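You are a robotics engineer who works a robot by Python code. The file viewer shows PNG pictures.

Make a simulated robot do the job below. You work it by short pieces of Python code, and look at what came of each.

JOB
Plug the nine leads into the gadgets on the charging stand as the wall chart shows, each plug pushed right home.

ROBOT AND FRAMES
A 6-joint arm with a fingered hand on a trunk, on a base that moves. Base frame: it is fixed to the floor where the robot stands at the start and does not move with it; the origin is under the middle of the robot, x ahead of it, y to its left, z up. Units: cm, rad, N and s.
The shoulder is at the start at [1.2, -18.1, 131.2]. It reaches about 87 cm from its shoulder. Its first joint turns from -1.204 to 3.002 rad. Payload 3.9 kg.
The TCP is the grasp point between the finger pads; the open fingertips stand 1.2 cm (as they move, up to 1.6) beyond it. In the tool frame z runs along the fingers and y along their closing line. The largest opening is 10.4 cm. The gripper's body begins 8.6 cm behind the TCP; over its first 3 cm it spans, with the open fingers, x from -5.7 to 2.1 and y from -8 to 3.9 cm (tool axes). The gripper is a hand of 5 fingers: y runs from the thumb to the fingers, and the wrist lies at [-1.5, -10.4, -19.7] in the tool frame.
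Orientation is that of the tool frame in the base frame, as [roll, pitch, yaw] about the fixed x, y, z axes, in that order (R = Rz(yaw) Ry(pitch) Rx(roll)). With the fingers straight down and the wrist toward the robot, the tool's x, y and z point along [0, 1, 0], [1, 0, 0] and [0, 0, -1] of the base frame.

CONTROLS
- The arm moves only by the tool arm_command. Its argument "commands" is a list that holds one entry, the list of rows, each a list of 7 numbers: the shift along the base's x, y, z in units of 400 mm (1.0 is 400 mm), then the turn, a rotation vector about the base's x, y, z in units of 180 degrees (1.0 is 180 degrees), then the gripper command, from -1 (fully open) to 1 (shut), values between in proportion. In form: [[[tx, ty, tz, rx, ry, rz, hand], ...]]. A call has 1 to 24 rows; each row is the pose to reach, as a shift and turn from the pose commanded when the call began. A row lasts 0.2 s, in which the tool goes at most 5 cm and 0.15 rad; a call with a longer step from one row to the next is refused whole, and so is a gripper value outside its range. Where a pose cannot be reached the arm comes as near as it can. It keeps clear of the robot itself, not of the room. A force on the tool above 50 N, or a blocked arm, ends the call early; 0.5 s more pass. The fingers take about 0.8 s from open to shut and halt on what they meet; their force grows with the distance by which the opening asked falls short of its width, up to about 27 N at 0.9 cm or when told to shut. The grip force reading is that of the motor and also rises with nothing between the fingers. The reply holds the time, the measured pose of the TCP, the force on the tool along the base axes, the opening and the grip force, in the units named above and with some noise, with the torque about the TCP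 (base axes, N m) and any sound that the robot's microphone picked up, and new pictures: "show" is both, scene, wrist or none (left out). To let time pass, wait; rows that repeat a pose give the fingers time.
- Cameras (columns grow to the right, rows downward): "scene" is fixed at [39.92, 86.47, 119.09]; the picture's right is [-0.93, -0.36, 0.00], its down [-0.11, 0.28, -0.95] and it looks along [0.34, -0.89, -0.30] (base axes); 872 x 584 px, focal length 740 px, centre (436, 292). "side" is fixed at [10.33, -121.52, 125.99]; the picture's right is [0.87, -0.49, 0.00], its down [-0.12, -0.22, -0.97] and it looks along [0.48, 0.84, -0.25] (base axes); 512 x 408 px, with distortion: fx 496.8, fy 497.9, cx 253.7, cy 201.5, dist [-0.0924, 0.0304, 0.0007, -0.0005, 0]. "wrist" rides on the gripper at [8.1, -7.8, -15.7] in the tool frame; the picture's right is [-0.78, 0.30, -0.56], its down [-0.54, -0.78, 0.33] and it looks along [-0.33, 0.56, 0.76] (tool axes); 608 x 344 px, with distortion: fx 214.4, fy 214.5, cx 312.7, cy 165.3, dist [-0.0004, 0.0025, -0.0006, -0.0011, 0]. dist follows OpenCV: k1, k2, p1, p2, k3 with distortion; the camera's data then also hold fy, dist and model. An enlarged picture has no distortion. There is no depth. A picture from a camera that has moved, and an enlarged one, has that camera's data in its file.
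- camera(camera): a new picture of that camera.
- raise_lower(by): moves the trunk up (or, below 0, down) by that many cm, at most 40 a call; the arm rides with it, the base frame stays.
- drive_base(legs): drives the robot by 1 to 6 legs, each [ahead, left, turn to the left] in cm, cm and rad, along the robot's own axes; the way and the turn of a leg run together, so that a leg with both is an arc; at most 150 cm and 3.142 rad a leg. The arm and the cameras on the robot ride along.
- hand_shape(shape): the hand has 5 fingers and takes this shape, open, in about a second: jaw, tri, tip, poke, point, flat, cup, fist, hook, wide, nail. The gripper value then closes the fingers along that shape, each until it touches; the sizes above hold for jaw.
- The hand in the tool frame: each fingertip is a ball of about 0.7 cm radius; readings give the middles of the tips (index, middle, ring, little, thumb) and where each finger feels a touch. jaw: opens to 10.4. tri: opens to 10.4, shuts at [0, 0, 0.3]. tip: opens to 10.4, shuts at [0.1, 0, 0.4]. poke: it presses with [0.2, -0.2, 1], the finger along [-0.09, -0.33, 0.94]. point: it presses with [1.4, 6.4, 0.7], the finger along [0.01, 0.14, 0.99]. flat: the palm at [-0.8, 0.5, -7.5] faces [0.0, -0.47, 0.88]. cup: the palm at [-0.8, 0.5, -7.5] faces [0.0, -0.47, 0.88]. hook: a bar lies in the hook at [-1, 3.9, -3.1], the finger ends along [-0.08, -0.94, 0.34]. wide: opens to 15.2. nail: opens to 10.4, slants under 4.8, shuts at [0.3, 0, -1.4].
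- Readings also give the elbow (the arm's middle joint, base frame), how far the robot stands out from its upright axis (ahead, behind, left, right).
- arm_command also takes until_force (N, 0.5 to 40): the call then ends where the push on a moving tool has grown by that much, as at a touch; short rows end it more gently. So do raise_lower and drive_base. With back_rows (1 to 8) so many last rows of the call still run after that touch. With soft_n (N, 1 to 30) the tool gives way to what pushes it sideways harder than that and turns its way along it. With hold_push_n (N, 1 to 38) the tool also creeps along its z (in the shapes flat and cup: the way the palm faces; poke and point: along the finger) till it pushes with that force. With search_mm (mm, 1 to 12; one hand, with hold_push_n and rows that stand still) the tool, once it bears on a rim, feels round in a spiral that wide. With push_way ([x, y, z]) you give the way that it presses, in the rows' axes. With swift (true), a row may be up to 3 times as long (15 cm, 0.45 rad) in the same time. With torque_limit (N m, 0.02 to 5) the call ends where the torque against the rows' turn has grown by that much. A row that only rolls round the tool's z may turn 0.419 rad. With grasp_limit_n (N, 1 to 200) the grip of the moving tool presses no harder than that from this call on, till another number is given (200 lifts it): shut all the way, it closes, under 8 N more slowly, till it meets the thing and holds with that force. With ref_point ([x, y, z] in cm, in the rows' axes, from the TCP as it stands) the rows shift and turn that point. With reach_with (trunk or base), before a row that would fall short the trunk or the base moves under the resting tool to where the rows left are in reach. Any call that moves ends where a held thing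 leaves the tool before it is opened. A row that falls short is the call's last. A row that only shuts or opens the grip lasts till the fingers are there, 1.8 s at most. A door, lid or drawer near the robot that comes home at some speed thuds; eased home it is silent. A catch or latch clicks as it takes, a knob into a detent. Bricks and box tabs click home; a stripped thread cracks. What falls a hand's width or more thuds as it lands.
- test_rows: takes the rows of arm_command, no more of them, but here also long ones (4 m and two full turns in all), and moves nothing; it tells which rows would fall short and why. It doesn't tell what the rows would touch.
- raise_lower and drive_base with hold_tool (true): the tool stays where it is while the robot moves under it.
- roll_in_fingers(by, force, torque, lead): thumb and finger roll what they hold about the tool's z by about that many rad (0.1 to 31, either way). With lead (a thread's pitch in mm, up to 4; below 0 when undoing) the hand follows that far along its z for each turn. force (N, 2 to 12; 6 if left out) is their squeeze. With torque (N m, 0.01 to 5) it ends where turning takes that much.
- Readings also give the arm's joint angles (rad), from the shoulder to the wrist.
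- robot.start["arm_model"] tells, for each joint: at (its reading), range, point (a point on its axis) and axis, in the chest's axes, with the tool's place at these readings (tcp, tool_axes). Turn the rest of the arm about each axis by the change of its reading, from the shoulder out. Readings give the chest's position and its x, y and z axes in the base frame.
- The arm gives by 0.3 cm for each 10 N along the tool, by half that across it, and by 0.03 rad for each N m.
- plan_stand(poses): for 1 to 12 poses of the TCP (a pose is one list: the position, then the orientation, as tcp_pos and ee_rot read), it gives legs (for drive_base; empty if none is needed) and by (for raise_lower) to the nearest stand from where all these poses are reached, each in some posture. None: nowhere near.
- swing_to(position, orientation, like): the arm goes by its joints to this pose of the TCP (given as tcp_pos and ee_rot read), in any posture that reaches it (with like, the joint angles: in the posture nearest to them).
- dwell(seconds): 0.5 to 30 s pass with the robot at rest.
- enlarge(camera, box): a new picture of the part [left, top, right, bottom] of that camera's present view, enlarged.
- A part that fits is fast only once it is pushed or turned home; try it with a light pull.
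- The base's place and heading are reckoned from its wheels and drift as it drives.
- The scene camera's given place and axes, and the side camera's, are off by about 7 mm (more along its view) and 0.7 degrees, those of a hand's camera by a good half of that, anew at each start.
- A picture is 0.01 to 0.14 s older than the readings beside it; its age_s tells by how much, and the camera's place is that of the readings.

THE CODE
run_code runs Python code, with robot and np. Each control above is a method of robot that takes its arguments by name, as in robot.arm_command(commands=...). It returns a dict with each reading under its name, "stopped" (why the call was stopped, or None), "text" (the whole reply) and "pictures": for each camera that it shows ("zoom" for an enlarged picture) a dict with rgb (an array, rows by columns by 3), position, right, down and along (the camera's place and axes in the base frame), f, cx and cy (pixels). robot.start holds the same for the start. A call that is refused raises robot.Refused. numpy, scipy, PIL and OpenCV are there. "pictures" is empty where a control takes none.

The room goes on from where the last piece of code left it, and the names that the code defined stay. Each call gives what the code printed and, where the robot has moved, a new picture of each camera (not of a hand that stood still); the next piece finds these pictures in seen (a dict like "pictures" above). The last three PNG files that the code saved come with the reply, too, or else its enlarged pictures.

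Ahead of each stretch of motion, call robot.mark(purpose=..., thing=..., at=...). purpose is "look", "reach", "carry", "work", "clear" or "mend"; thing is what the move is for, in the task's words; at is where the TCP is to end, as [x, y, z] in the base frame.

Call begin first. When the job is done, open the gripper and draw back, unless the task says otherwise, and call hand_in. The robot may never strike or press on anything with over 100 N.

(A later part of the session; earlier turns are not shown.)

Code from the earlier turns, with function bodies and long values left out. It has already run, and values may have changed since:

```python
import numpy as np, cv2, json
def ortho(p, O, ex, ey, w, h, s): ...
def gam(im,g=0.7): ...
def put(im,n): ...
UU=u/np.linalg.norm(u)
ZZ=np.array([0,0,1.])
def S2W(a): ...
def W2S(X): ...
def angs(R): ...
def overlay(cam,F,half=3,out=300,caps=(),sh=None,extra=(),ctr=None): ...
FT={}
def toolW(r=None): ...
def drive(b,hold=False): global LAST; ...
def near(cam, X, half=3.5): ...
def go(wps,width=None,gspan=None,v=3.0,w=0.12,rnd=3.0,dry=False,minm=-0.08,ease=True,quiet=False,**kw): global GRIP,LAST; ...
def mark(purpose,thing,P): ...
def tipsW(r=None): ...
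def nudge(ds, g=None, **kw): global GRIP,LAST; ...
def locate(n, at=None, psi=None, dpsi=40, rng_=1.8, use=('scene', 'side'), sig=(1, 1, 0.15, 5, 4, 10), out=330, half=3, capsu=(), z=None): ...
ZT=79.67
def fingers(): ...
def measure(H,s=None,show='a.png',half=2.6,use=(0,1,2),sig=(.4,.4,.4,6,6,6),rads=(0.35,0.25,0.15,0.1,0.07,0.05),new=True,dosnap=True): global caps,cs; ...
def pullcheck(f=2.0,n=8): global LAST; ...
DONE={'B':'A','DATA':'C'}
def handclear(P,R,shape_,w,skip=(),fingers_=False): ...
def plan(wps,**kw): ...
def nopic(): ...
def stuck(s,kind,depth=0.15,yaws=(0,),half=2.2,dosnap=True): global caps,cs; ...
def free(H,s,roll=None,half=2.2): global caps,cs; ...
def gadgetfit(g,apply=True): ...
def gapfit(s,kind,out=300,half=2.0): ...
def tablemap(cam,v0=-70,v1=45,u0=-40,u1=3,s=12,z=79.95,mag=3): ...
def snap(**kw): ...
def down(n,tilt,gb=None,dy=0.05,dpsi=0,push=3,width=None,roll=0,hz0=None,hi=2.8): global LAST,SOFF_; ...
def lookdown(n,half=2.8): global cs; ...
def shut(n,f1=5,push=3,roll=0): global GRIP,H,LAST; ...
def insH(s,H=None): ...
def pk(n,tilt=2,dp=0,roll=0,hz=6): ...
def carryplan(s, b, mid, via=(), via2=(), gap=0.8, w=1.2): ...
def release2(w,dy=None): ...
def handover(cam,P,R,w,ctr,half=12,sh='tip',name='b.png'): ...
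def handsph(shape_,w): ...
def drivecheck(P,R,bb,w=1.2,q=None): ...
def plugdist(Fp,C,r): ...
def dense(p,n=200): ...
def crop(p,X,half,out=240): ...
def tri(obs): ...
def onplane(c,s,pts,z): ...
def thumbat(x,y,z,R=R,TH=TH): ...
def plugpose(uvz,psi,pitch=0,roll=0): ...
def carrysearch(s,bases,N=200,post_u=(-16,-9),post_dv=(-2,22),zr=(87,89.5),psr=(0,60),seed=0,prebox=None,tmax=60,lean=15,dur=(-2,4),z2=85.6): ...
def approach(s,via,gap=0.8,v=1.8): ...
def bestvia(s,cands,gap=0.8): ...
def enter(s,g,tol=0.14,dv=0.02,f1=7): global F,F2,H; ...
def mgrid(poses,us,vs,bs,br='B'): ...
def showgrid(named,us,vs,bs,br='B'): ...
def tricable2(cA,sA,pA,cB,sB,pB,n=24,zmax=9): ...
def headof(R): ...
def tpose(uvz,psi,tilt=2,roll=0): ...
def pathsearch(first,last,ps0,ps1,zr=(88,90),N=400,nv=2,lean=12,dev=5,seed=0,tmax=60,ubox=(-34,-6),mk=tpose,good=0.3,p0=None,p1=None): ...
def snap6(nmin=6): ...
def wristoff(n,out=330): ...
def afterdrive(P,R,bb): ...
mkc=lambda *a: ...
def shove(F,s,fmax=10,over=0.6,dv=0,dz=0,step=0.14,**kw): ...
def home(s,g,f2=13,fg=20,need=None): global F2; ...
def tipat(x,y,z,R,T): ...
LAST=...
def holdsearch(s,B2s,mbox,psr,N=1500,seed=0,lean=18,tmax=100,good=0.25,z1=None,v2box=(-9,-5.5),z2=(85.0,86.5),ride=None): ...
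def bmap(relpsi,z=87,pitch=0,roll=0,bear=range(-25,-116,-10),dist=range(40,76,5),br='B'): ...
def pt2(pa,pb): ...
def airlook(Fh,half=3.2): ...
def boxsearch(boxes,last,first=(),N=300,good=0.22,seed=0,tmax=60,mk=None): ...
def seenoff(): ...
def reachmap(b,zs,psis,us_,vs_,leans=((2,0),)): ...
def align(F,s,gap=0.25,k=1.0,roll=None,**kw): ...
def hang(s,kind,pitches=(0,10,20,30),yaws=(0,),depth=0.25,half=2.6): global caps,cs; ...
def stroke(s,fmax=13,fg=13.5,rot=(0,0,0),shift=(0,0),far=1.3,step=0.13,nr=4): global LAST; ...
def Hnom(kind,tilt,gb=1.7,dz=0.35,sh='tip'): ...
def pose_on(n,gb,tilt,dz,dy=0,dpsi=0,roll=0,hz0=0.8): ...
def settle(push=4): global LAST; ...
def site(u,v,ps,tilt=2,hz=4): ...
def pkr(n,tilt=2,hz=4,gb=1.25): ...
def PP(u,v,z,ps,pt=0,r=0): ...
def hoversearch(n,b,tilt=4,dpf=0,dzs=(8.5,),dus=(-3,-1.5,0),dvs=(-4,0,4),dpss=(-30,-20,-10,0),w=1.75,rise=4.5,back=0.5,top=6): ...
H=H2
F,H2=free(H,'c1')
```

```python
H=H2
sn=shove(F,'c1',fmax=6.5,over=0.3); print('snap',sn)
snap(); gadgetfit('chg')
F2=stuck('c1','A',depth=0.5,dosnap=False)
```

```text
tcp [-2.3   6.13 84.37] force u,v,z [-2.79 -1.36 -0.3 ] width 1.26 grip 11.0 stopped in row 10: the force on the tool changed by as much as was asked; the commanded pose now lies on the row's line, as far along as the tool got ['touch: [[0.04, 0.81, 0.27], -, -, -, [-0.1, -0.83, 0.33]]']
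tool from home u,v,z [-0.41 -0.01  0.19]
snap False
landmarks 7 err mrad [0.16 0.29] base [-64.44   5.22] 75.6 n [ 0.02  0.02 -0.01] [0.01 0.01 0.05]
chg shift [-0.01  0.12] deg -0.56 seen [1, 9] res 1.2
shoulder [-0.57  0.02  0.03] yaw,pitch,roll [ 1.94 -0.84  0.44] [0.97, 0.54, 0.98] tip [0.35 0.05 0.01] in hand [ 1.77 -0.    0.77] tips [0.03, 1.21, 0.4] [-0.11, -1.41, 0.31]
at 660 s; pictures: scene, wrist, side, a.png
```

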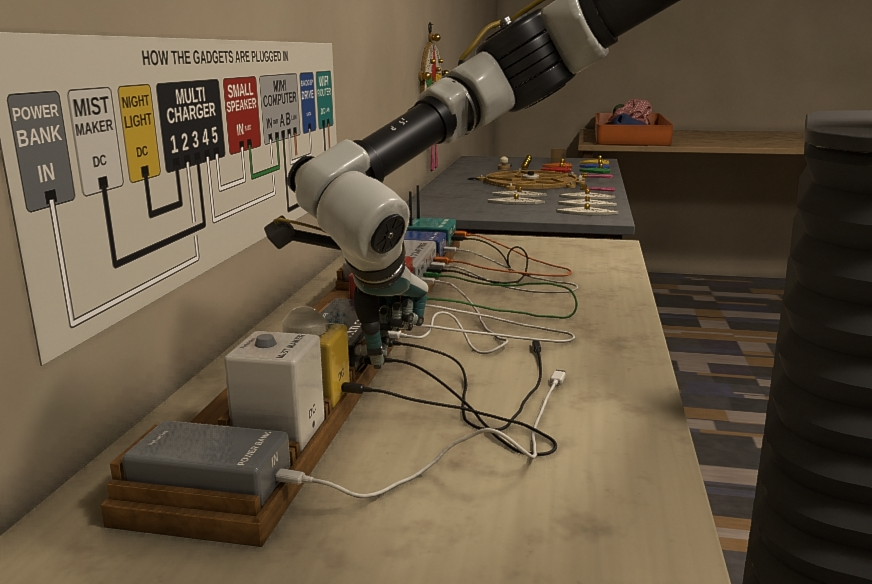

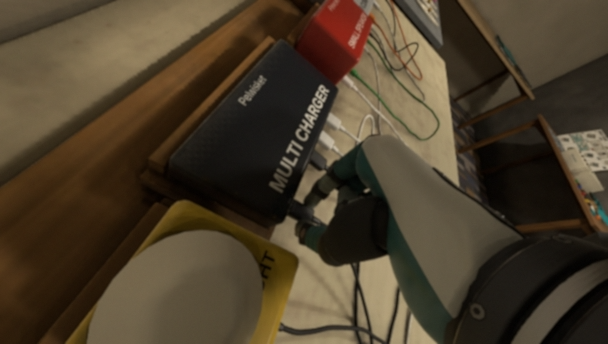

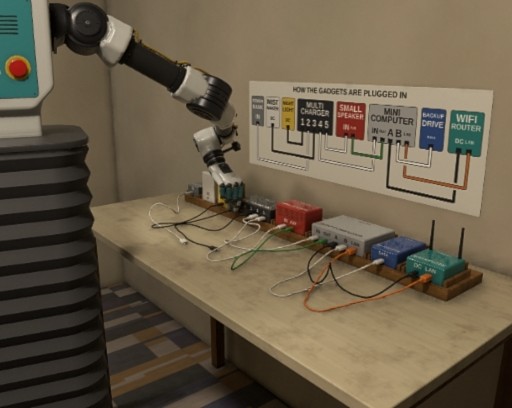

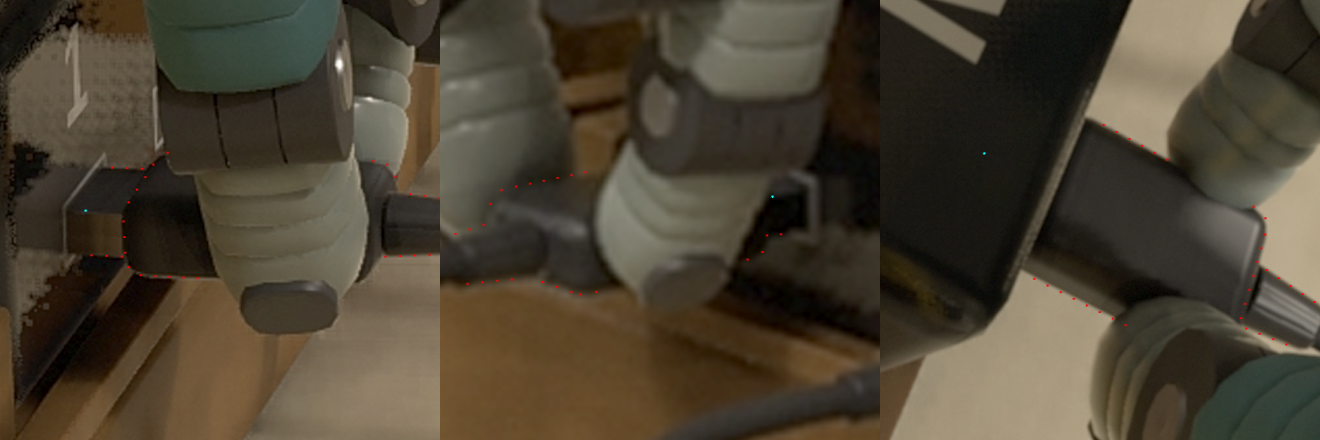

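```python
sn=stroke('c1',13,fg=17,rot=(-3.5,0.8,0),far=1.3); print('snap',sn)
snap(); gadgetfit('chg')
F2=stuck('c1','A',depth=0.85,dosnap=False)
```

```text
tcp [-1.48  6.32 84.33] force u,v,z [-15.99  -1.28   1.4 ] moment [-0.05, 0.05, -0.05] width 1.15 grip 16.8 None ['touch: [[0.13, 0.94, 0.51], -, -, -, [-0.18, -0.72, 0.31]]', 'heard: snap'] [0.21, 1.37, 0.41] [-0.11, -1.15, 0.22]
snap True
landmarks 7 err mrad [0.83 4.12] base [-64.47   5.2 ] 75.6 n [ 0.03  0.15 -0.06] [ 0.05  0.02 -0.14]
chg shift [0.07 0.03] deg -0.01 seen [0, 9] res 2.4
shoulder [-0.    0.08  0.04] yaw,pitch,roll [ 0.34 -0.25  2.06] [1.0, 0.62, 0.85] tip [0.92 0.09 0.03] in hand [1.71 0.07 0.74] tips [0.21, 1.37, 0.41] [-0.11, -1.15, 0.22]
at 662 s; pictures: scene, wrist, side, a.png
```

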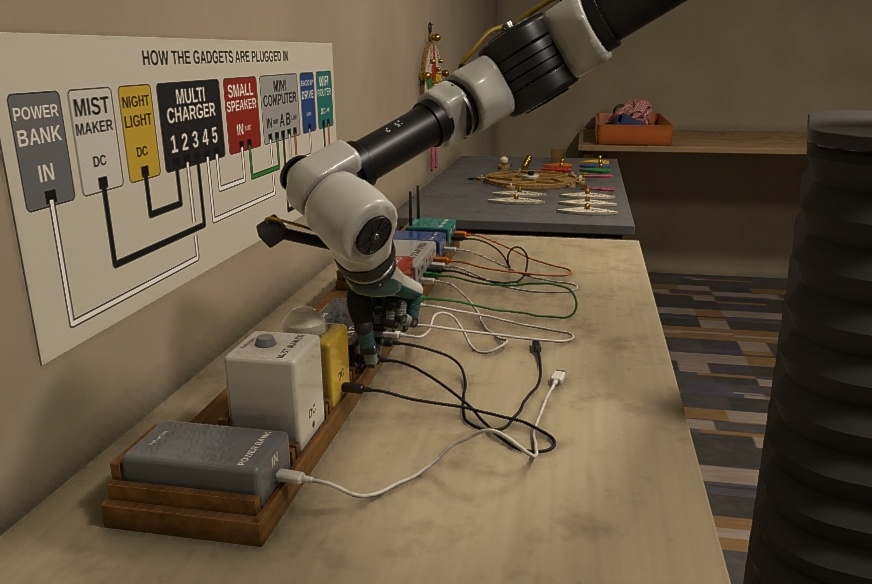

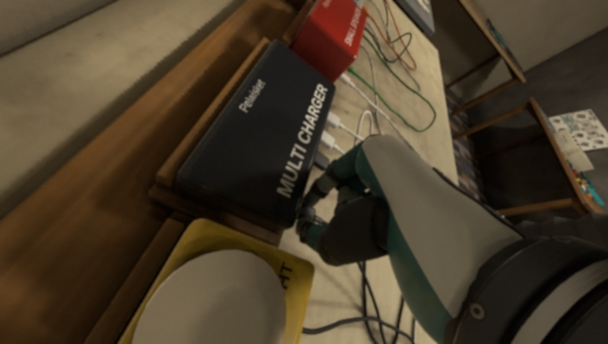

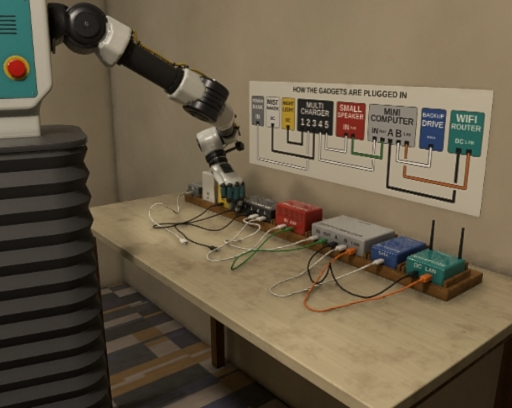

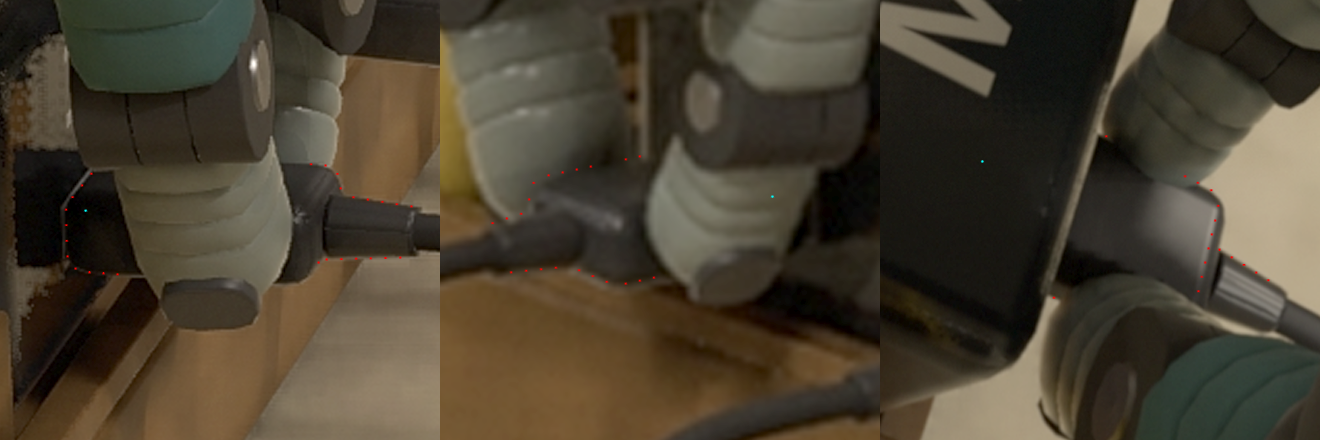

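```python
pullcheck(2.0,8)
snap(verbose=False); gadgetfit('chg'); F2=stuck('c1','A',depth=0.9,dosnap=False)
ims=locate('w1A',dpsi=20,rng_=1.5)+locate('k3B',dpsi=20,rng_=1.5)
put(np.hstack(ims),'b.png')
put(np.vstack([tablemap('scene',-25,42,-34,3,16),tablemap('side',-25,42,-34,3,16)]),'c.png')
```

```text
pull: came back 0.85 force u 3.7 None ['mean force: [-1.17, -0.47, 0.09]']
landmarks 7 err mrad [0.34 2.07] base [-64.45   5.33] 75.6 n [-0.1  -0.13 -0.05] [-0.1  -0.04  0.26]
chg shift [-0.08  0.04] deg 0.38 seen [0, 9] res 1.7
shoulder [0.01 0.12 0.05] yaw,pitch,roll [-0.15  1.75  3.3 ] [0.96, 0.4, 0.57] tip [0.93 0.12 0.08] in hand [2.02 0.03 0.71] tips [0.26, 1.2, 0.31] [0.49, -1.31, 0.31]
w1A [-24.24  -1.63  80.13] [-99.94   0.09  -0.79] [0.97, 0.81] 15.1
k3B [-20.47 -11.62  80.17] [-79.83  -0.46   0.47] [0.7, 0.81] 16.0
at 664 s; pictures: scene, wrist, side, a.png, b.png, c.png
```

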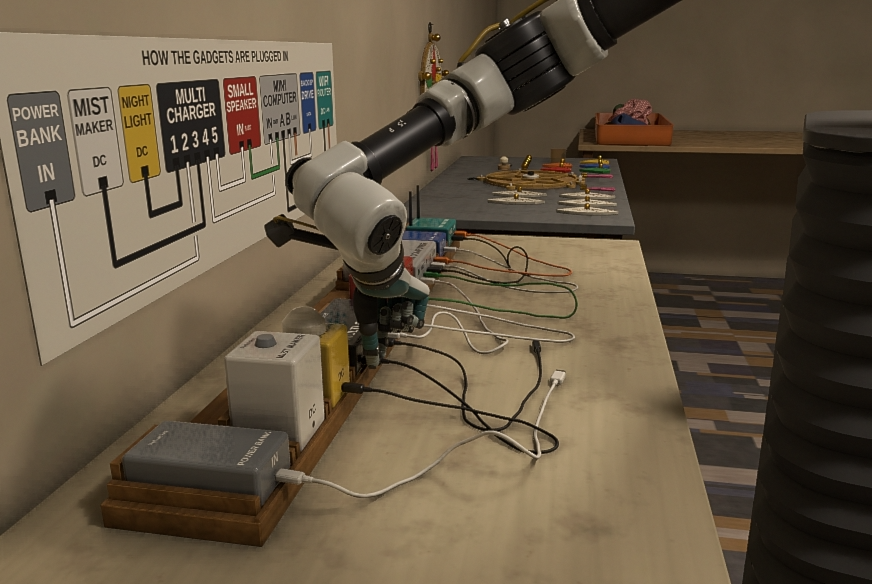

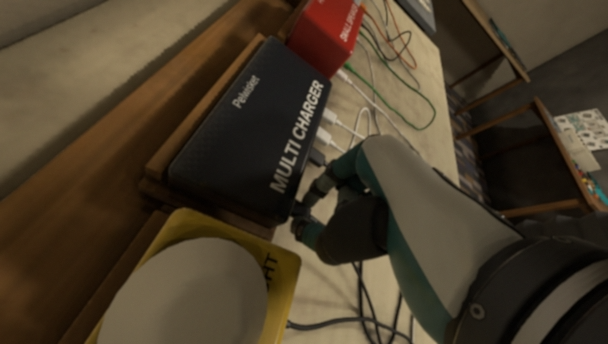

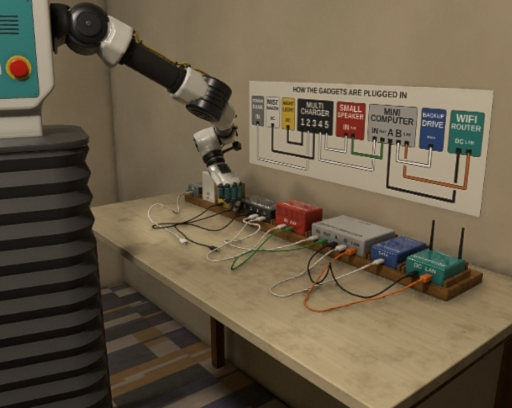

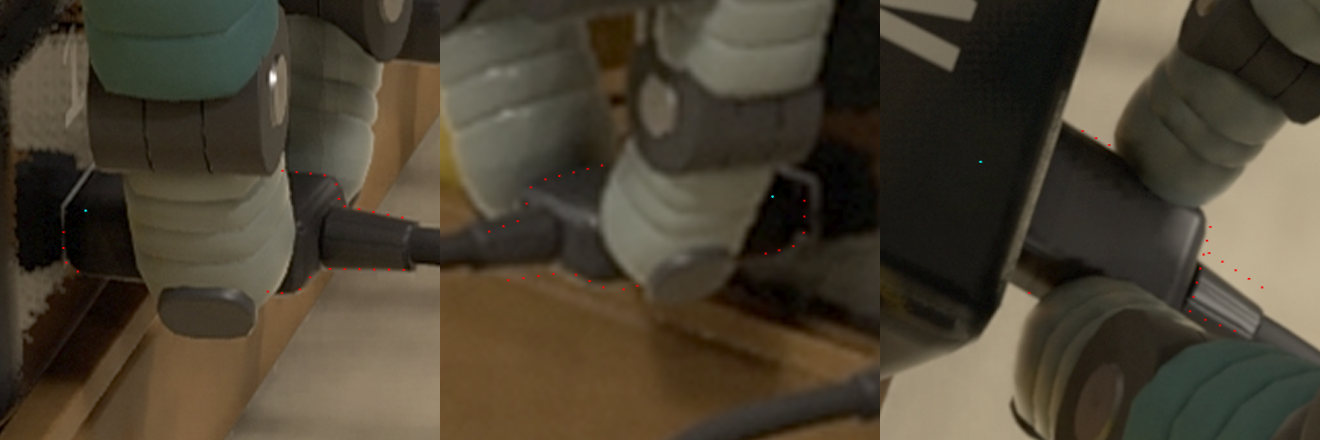

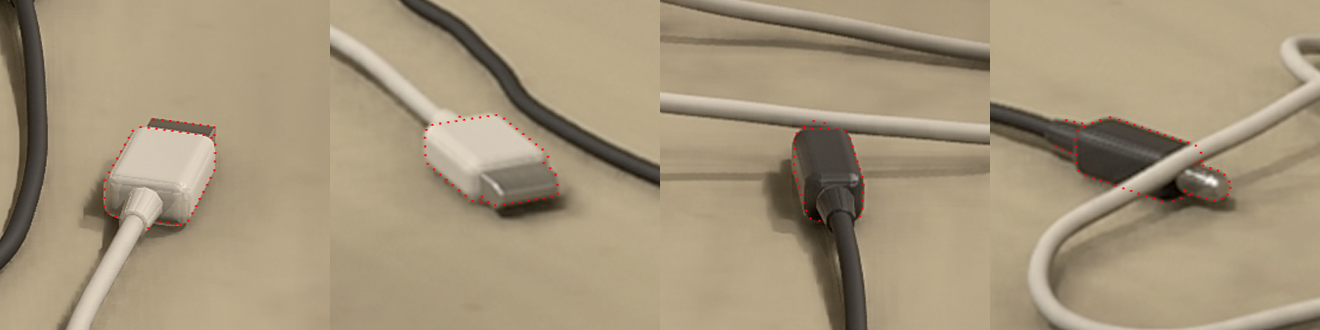

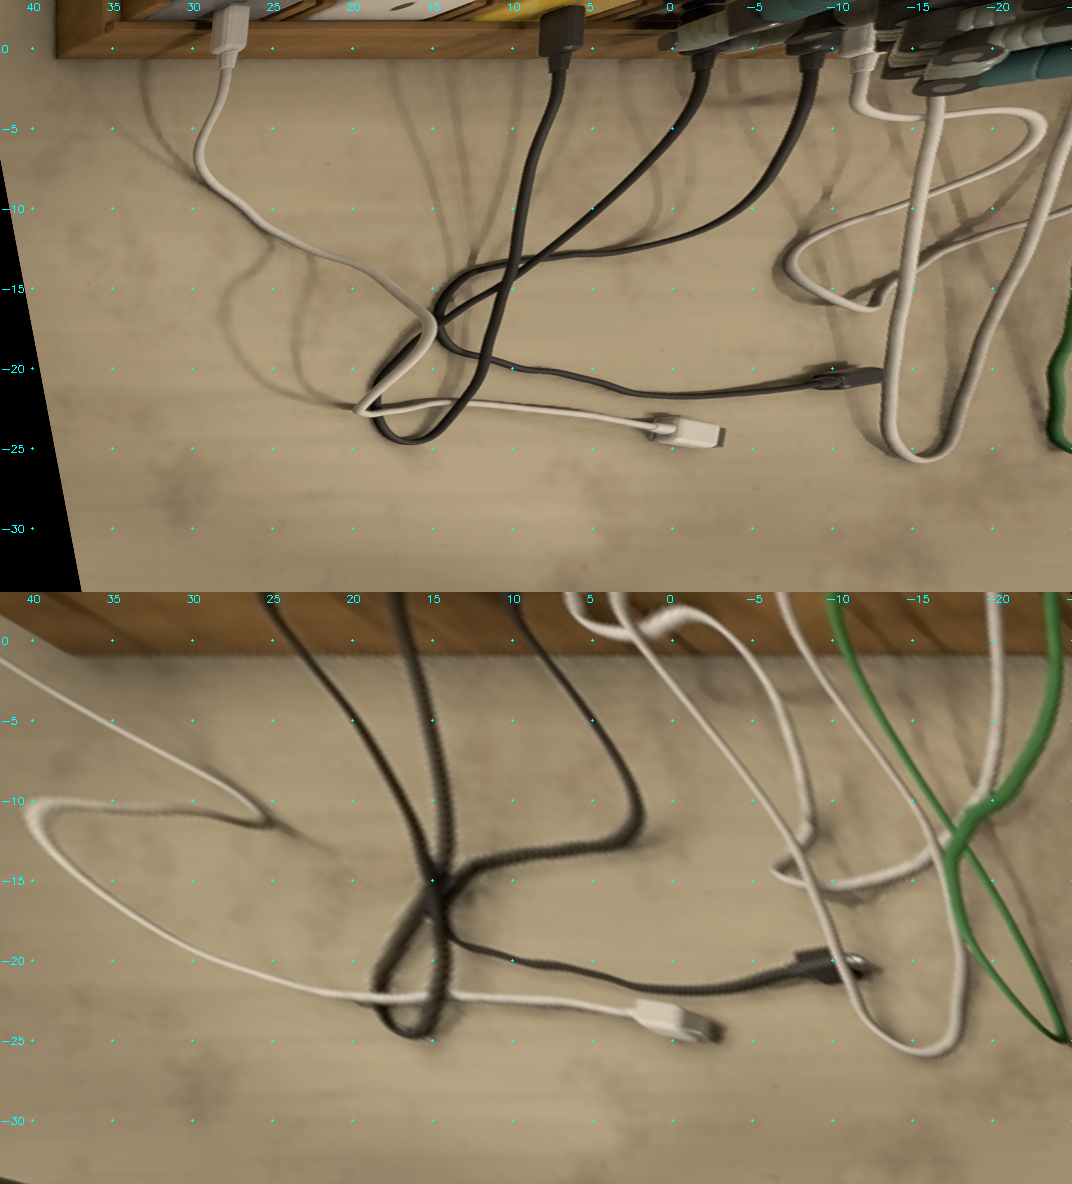

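```python
mark('clear','night light lead in charger 1',toolW()[0]+ZZ*5-UU*2)
release2(2.35); DONE['c1']='A'
out,bb=hoversearch('w1A',(-67,-1,69),2,0,dzs=(7.5,),dus=(0,2),dvs=(0,3),dpss=(0,15,30),w=2.4,rise=3.2,back=1.5)
snap(verbose=False); gadgetfit('chg'); put(np.hstack(gapfit('c1','A')+gapfit('c3','A')),'a.png')
```

```text
tcp [-2.24  6.42 84.28] force u,v,z [-0.18  0.24 -0.23] width 2.26 grip 0.1 None []
tips [-0.07, 1.92, 0.47] [-0.03, -1.98, 0.3]
0.17 (7.5, 0, 0, 0) [-21.8   11.33  87.98]    drive clear (9.0, -1, [-23.9, 0.1, 88.0]) | mid [-22.8, 5.7, 88.0] end [-23.9, 0.1, 88.0]
0.16 (7.5, 2, 0, 0) [-19.81  11.56  87.98]    drive clear (9.0, -1, [-21.9, 0.1, 88.0]) | mid [-20.8, 5.8, 88.0] end [-21.9, 0.1, 88.0]
0.17 (7.5, 0, 0, 15) [-22.25  11.3   87.98]    drive clear (9.0, -1, [-24.4, 0.1, 88.0]) | mid [-23.3, 5.7, 88.0] end [-24.4, 0.1, 88.0]
0.16 (7.5, 2, 0, 15) [-20.26  11.53  87.98]    drive clear (9.0, -1, [-22.4, 0.1, 88.0]) | mid [-21.3, 5.8, 88.0] end [-22.4, 0.1, 88.0]
0.13 (7.5, 0, 3, 0) [-22.14  14.31  87.98]    drive clear (9.0, -1, [-23.9, 3.1, 88.0]) | mid [-23.0, 8.7, 88.0] end [-23.9, 3.1, 88.0]
0.17 (7.5, 0, 0, 30) [-22.68  11.15  87.98]    drive clear (9.0, -1, [-24.8, -0.0, 88.0]) | mid [-23.7, 5.6, 88.0] end [-24.8, -0.0, 88.0]
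landmarks 6 err mrad [0.3  0.71] base [-64.39   5.37] 75.5 n [ 0.06 -0.05  0.05] [-0.03  0.01 -0.1 ]
chg shift [-0.08  0.05] deg 0.24 seen [1, 9] res 1.5
c1 shoulder [-0.07  0.03  0.02] [-5.22  1.03  1.39] [0.56, 0.47]
c3 shoulder [ 0.14  0.19 -0.02] [-3.18  2.    0.57] [0.35, 0.65]
at 666 s; pictures: scene, wrist, side, a.png
```

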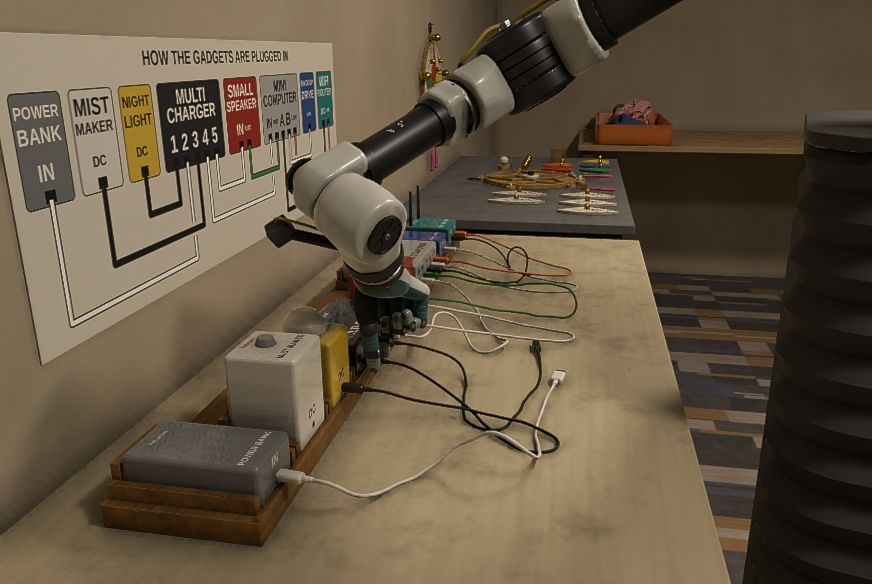

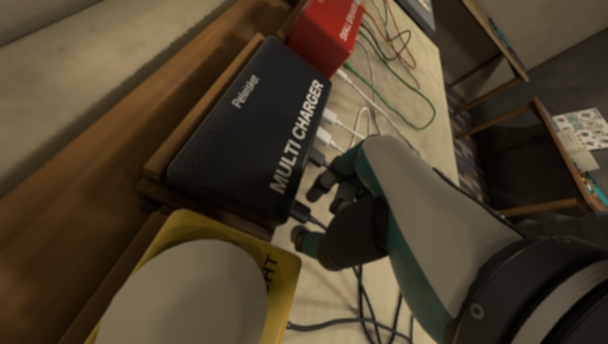

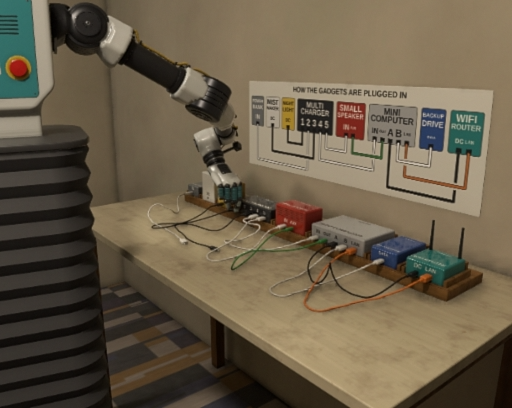

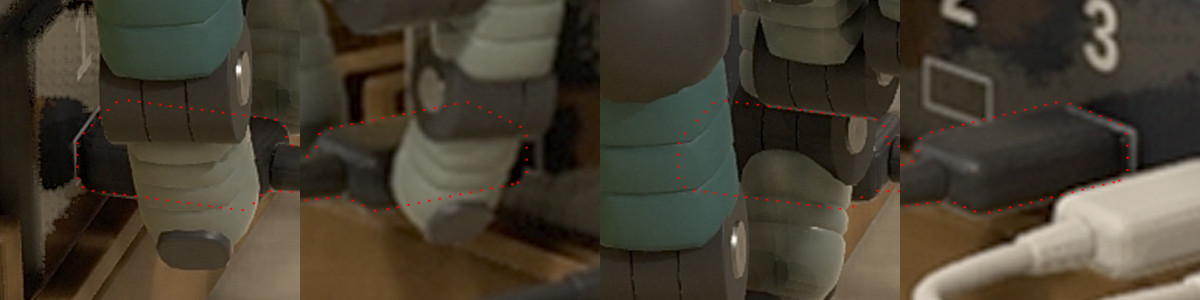

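```python
P0_,R0_=toolW(); tgt=out[0][6][-1]
first=[(P0_+ZZ*1.2-UU*0.2,R0_),(P0_+ZZ*3.4-UU*2.0,R0_)]
wps=pathsearch(first,[tgt],0,-93,zr=(88,89),N=120,nv=1,lean=6,dev=3,tmax=20,good=0.26)
m,ac,hc=plan(wps,w=2.4,rnd=1.5); assert m>0.15 and ac>1.5 and hc>0.3
mark('reach','USB plug of the power bank lead',pk('w1A',2)[1][0])
go(wps,v=2.3,w=0.13,rnd=1.5,quiet=True,width=2.45); assert not LAST['stopped']
drive(bb); snap()
ims=locate('w1A',dpsi=10,rng_=0.8); Fw,im=wristoff('w1A'); print('seenoff',W2S(seenoff())-W2S(np.zeros(3)))
put(np.hstack(ims+[im]),'a.png')
gadgetfit('chg'); put(np.vstack([np.hstack(gapfit('c1','A')+gapfit('c3','A')),np.hstack(gapfit('c4','A')+gapfit('AUX','J'))]),'b.png')
```

```text
margin 0.19 [([-13.5, 8.3, 88.0], -43.0, 1.0, 0.0)]
   rows 17 margin 0.2 at 16 arm clear 7.7 hand clear (0.48, 29, [0.0, 1.9, 0.4]) at 0 end q [-0.8   1.33  1.53 -1.07  1.1   0.9 ]
   off target [-0.15  0.06 -0.04] [-0.17  0.12 -0.01]
{'clock': 671.0, 'stopped': None, 'tcp_pos': [56.53, -0.4, 88.35], 'ft_force': [-0.5, -0.9, 0.2], 'moment': [-0.01, 0.01, -0.02], 'gripper_width': 2.26, 'finger_force': 0.0, 'joint angles': [-0.824, 1.353, 0.0, 1.559, -1.052, 1.068, 0.908]} tips [-0.07, 1.92, 0.47] [-0.03, -1.98, 0.3]
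base [-67.2   -0.68] 69.0
few landmarks []
w1A [-24.19  -1.61  80.13] [-100.      0.1    -0.78] [0.97, 0.81] 16.8
  wrist sees w1A off [0.15 0.14 0.  ] 0.5 [0.99]
seenoff [ 0.17 -0.17  0.04]
chg shift [-0.08  0.05] deg 0.17 seen [8, 10] res 1.5
c1 shoulder [-0.1   0.03 -0.  ] [-5.34  0.43  1.26] [0.97, 0.71]
c3 shoulder [-0.03  0.1   0.03] [-0.77  2.09  0.78] [0.96, 0.63]
c4 shoulder [-0.15  0.01  0.  ] [-1.44  3.5   3.23] [0.87, 0.75]
AUX shoulder [-0.05  0.01 -0.01] [-1.51 -0.32  5.62] [0.99, 0.93]
at 671 s; pictures: scene, wrist, side, a.png, b.png
```

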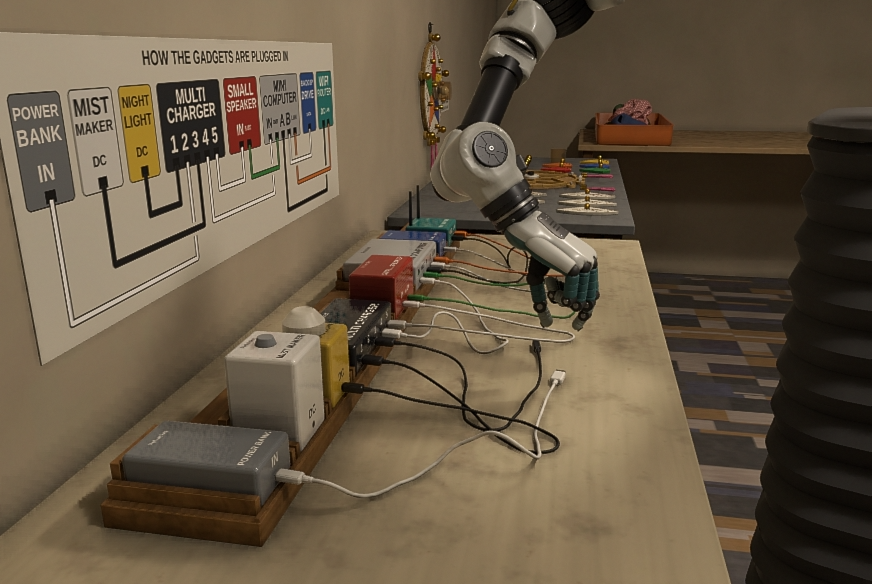

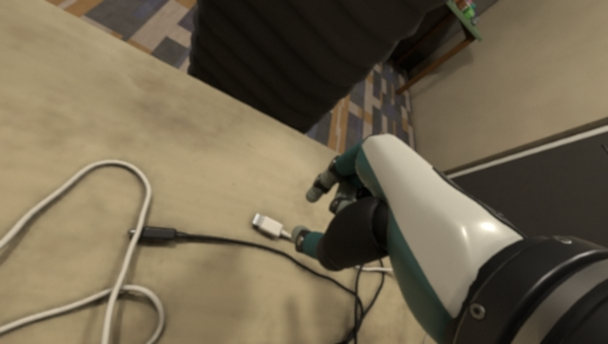

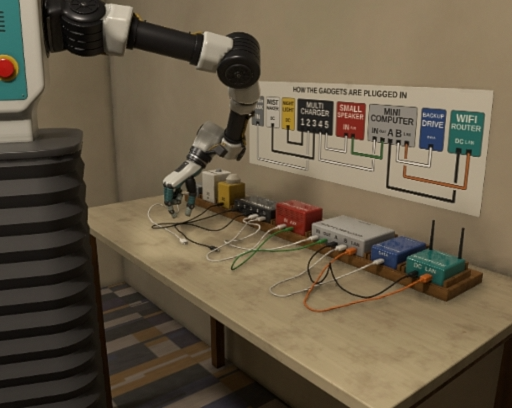

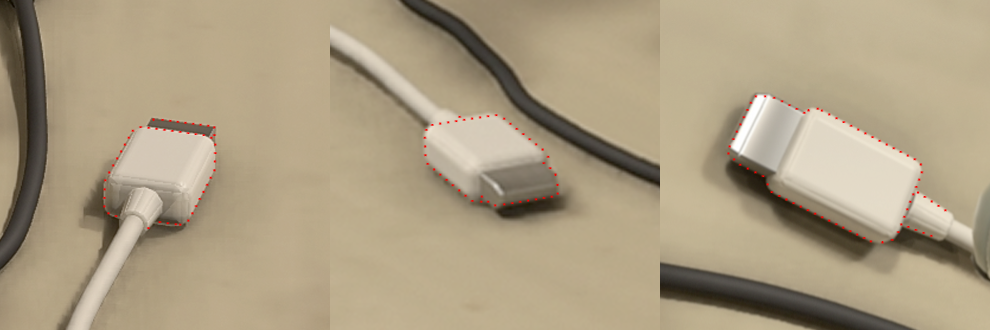

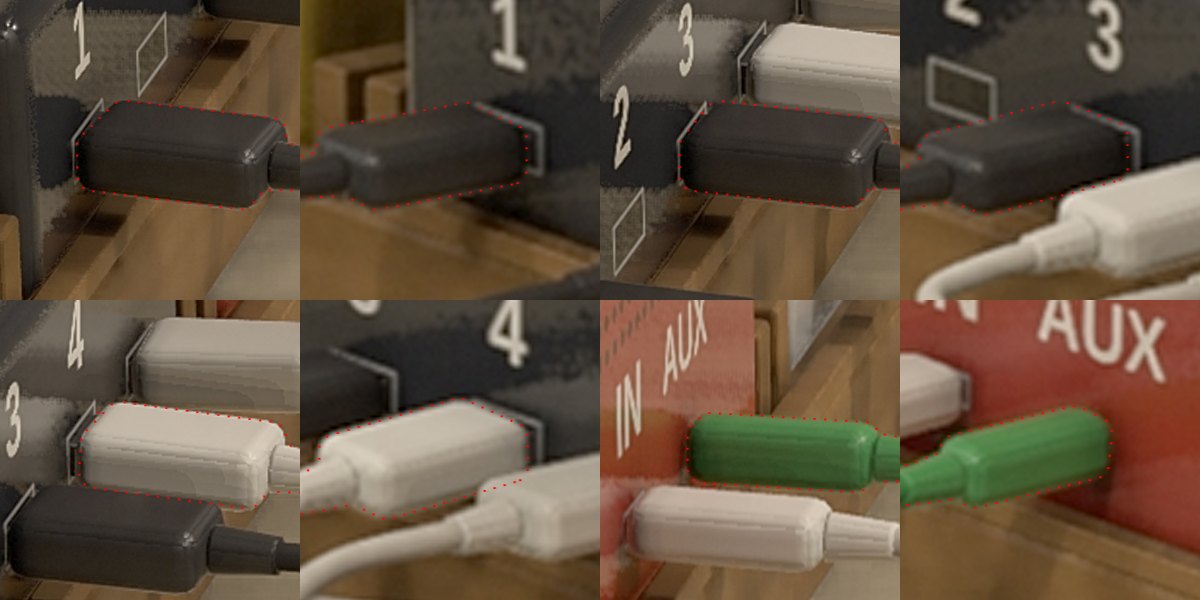

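```python
c=near('wrist',Fw['t']-Fw['R'][:,0]*1.5,5.5)
h=Fw['R'][:,0]; l=Fw['R'][:,1]
o=Fw['t']+h*2+l*4; o[2]=ZT+0.19
im=np.ascontiguousarray(gam(ortho(c,o,-l,-h,8,7,80),0.8))
for a in range(-4,5):
    for b_ in range(-5,3): cv2.circle(im,(int((4-a)*80),int((2-b_)*80)),2,(0,255,255),-1)
cv2.line(im,(0,int(3.7*80)),(640,int(3.7*80)),(255,0,0),1)
put(im,'a.png')
```

```text
at 671 s; pictures: a.png
```

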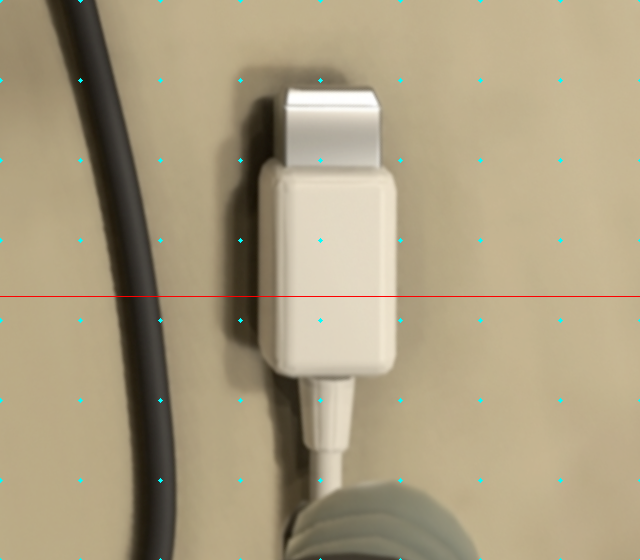

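```python
Ffix=FT['w1A']; FT['w1A']=dict(Ffix); FT['w1A']['t']=Fw['t'].copy()
w=[pose_on('w1A',1.85,2,3.0,0.42,0,-1),pose_on('w1A',1.85,2,1.2,0.42,0,-1)]
m,ac,hc=plan(w,w=2.4,rnd=1.0); assert m>0.1 and ac>1.5 and hc>0.5
go(w,v=1.3,w=0.1,rnd=1.0,quiet=True); assert not LAST['stopped']
snap(verbose=False); Fw,im=wristoff('w1A')
T=tipsW()[[0,4]]+seenoff(); print((T-Fw['t'])@Fw['R'])
X=Ffix['t']-Ffix['R'][:,0]*1.2; caps=fingers()
put(np.hstack([overlay(near(k,X,3.5),Ffix if k!='wrist' else Fw,2.9,440,caps=caps) for k in('scene','side','wrist')]),'a.png')
```

```text
rows 5 margin 0.42 at 0 arm clear 10.5 hand clear (3.7, -1, [0.1, 3.3, -2.1]) at 4 end q [-0.46  0.97  1.32 -1.46  1.37  0.9 ]
   off target [0.16 0.11 0.14] [-0.16  0.11  0.28]
few landmarks []
  wrist sees w1A off [-0.03  0.01 -0.  ] 0.2 [0.94]
[[-2.03 -2.27  1.51]
 [-2.    1.63  1.66]]
at 673 s; pictures: scene, wrist, side, a.png
```

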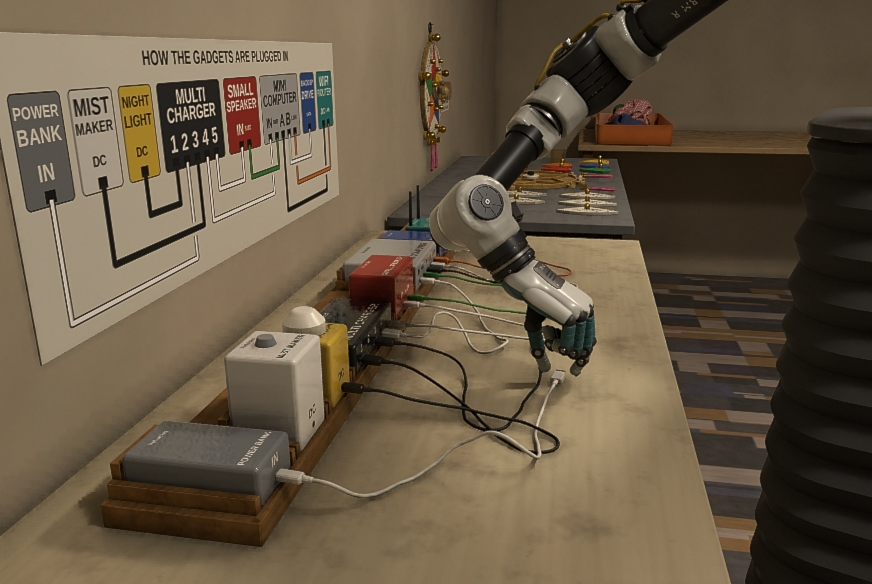

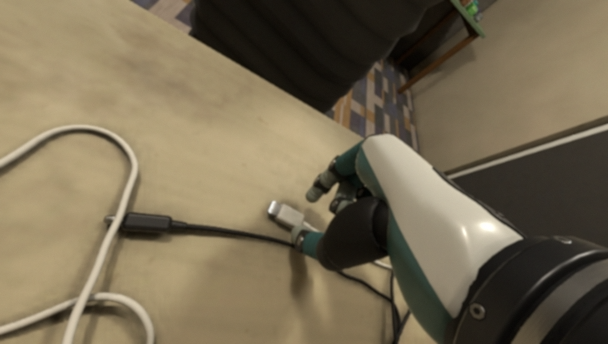

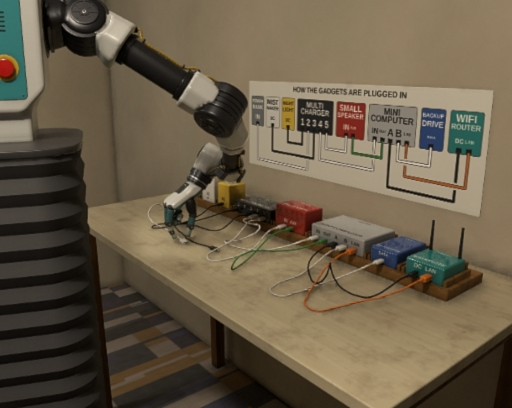

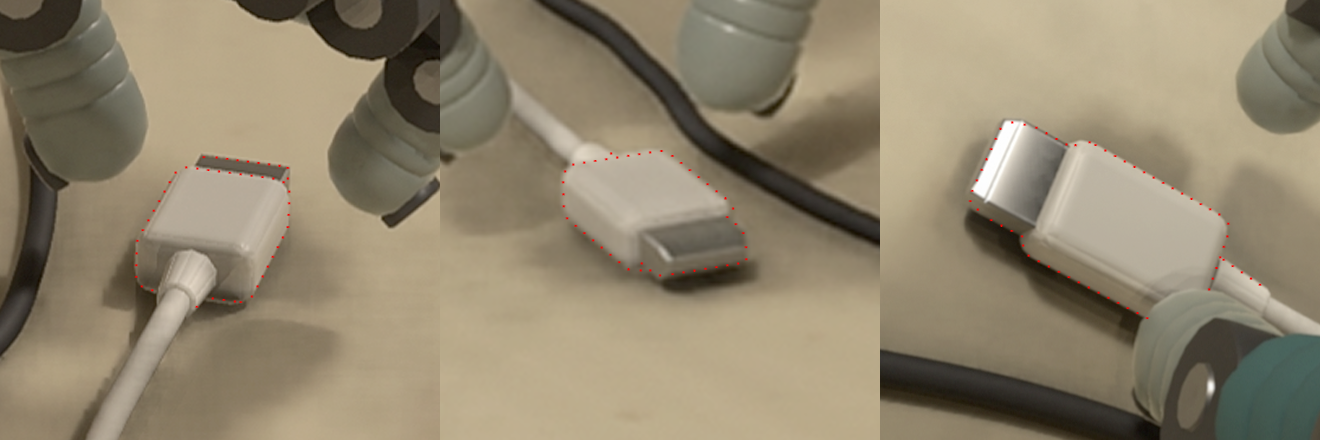

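```python
FT['w1A']['t']=Fw['t'].copy(); h=Fw['R'][:,0]; l=Fw['R'][:,1]; d=h*0.2-l*0.15
nudge([d*0.7-ZZ*0.35,d-ZZ*0.75,d-ZZ*1.05])
snap(verbose=False); SOFF_=seenoff(); settle(4)
snap(verbose=False); Fw,im=wristoff('w1A')
T=tipsW()[[0,4]]+seenoff(); print((T-Fw['t'])@Fw['R'])
caps=fingers()
put(np.hstack([overlay(near(k,X,3.5),Ffix if k!='wrist' else Fw,2.9,440,caps=caps) for k in('scene','side','wrist')]),'a.png')
```

```text
tcp [-24.43   0.54  81.08] force u,v,z [0.34 0.26 0.6 ] width 2.26 grip 0.1 None []
few landmarks []
   press [0.7, 0.0, 3.4] tips over table [0.93 1.04] touch [None, None, None, None, [0.39, -2.3, 1.18]] width 2.37
few landmarks []
  wrist sees w1A off [-0.35  0.03 -0.  ] -0.7 [0.91]
[[-1.92 -2.26  0.27]
 [-1.94  1.64  0.44]]
at 675 s; pictures: scene, wrist, side, a.png
```

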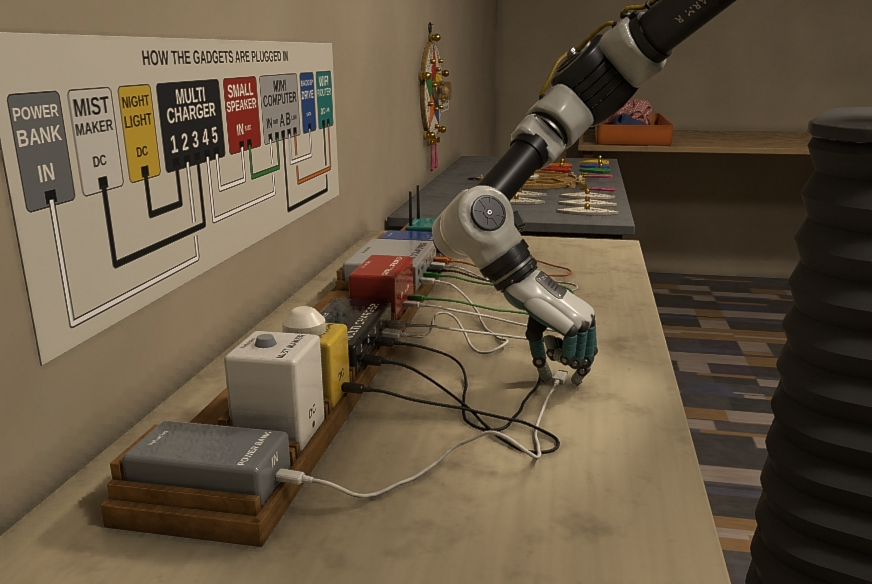

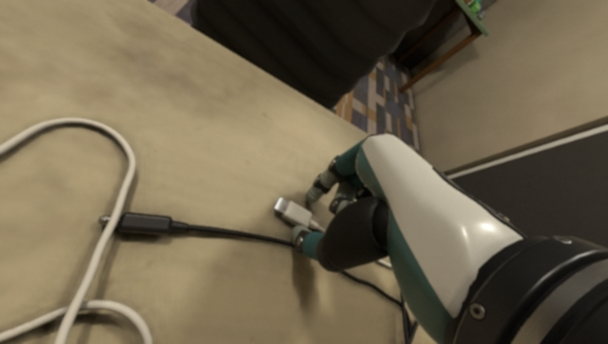

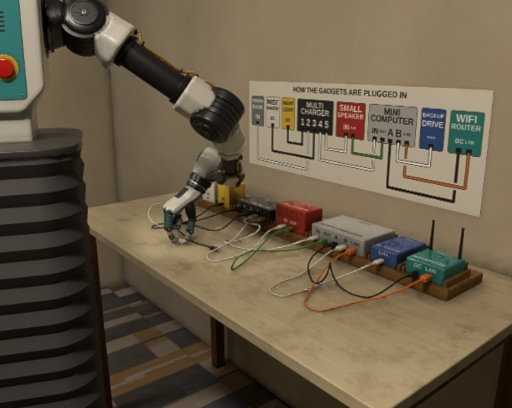

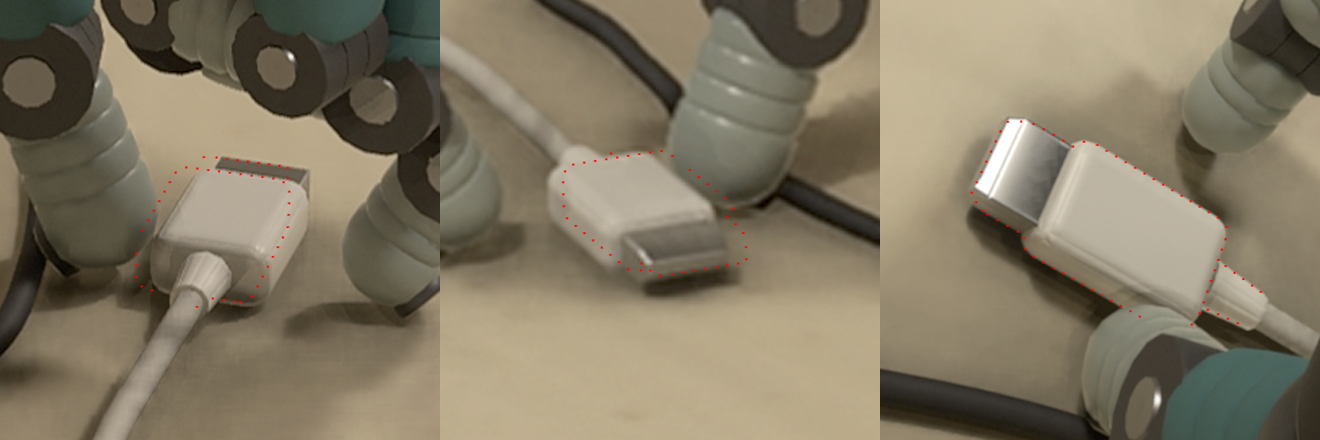

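```python
FT['w1A']=Fw
shut('w1A',8,3)
print(LAST['finger_force'])
mark('carry','power bank lead USB plug to charger 2',S2W([-3,3.1,84.4]))
nudge([ZZ*0.3,ZZ*0.8,ZZ*1.4,ZZ*2.0],grasp_limit_n=11)
F,H2=measure(H); print(LAST['finger_force'],LAST['fingertips'][0],LAST['fingertips'][4],angs(np.diag([1,-1,-1.])@H2['R']))
```

```text
shut: width 1.26 tips [0.15 1.09 0.38] [ 0.05 -1.61  0.29] over table [0.97 1.01] touch [[0.13, 0.63, 0.36], None, None, None, [0.09, -1.11, 0.54]] in hand [ 1.8  -0.22  0.94]
7.7
tcp [-24.34   0.52  82.74] force u,v,z [-0.4  -0.76 -0.1 ] width 0.94 grip 10.7 None ['touch: [[0.09, 0.72, 0.4], -, -, -, [-0.01, -0.9, 0.35]]']
few landmarks []
plug [-24.65  -1.52  82.09] yaw,pitch,roll [-98.5    1.17  -0.6 ] q [0.94, 0.69, 0.73] | in hand [ 1.96 -0.1   0.78] moved [ 0.16  0.12 -0.15] [ 0.25 -0.43  2.1 ]
10.7 [0.15, 1.09, 0.38] [0.01, -1.39, 0.19] [ 1.3  -0.97  0.45]
at 678 s; pictures: scene, wrist, side, a.png
```

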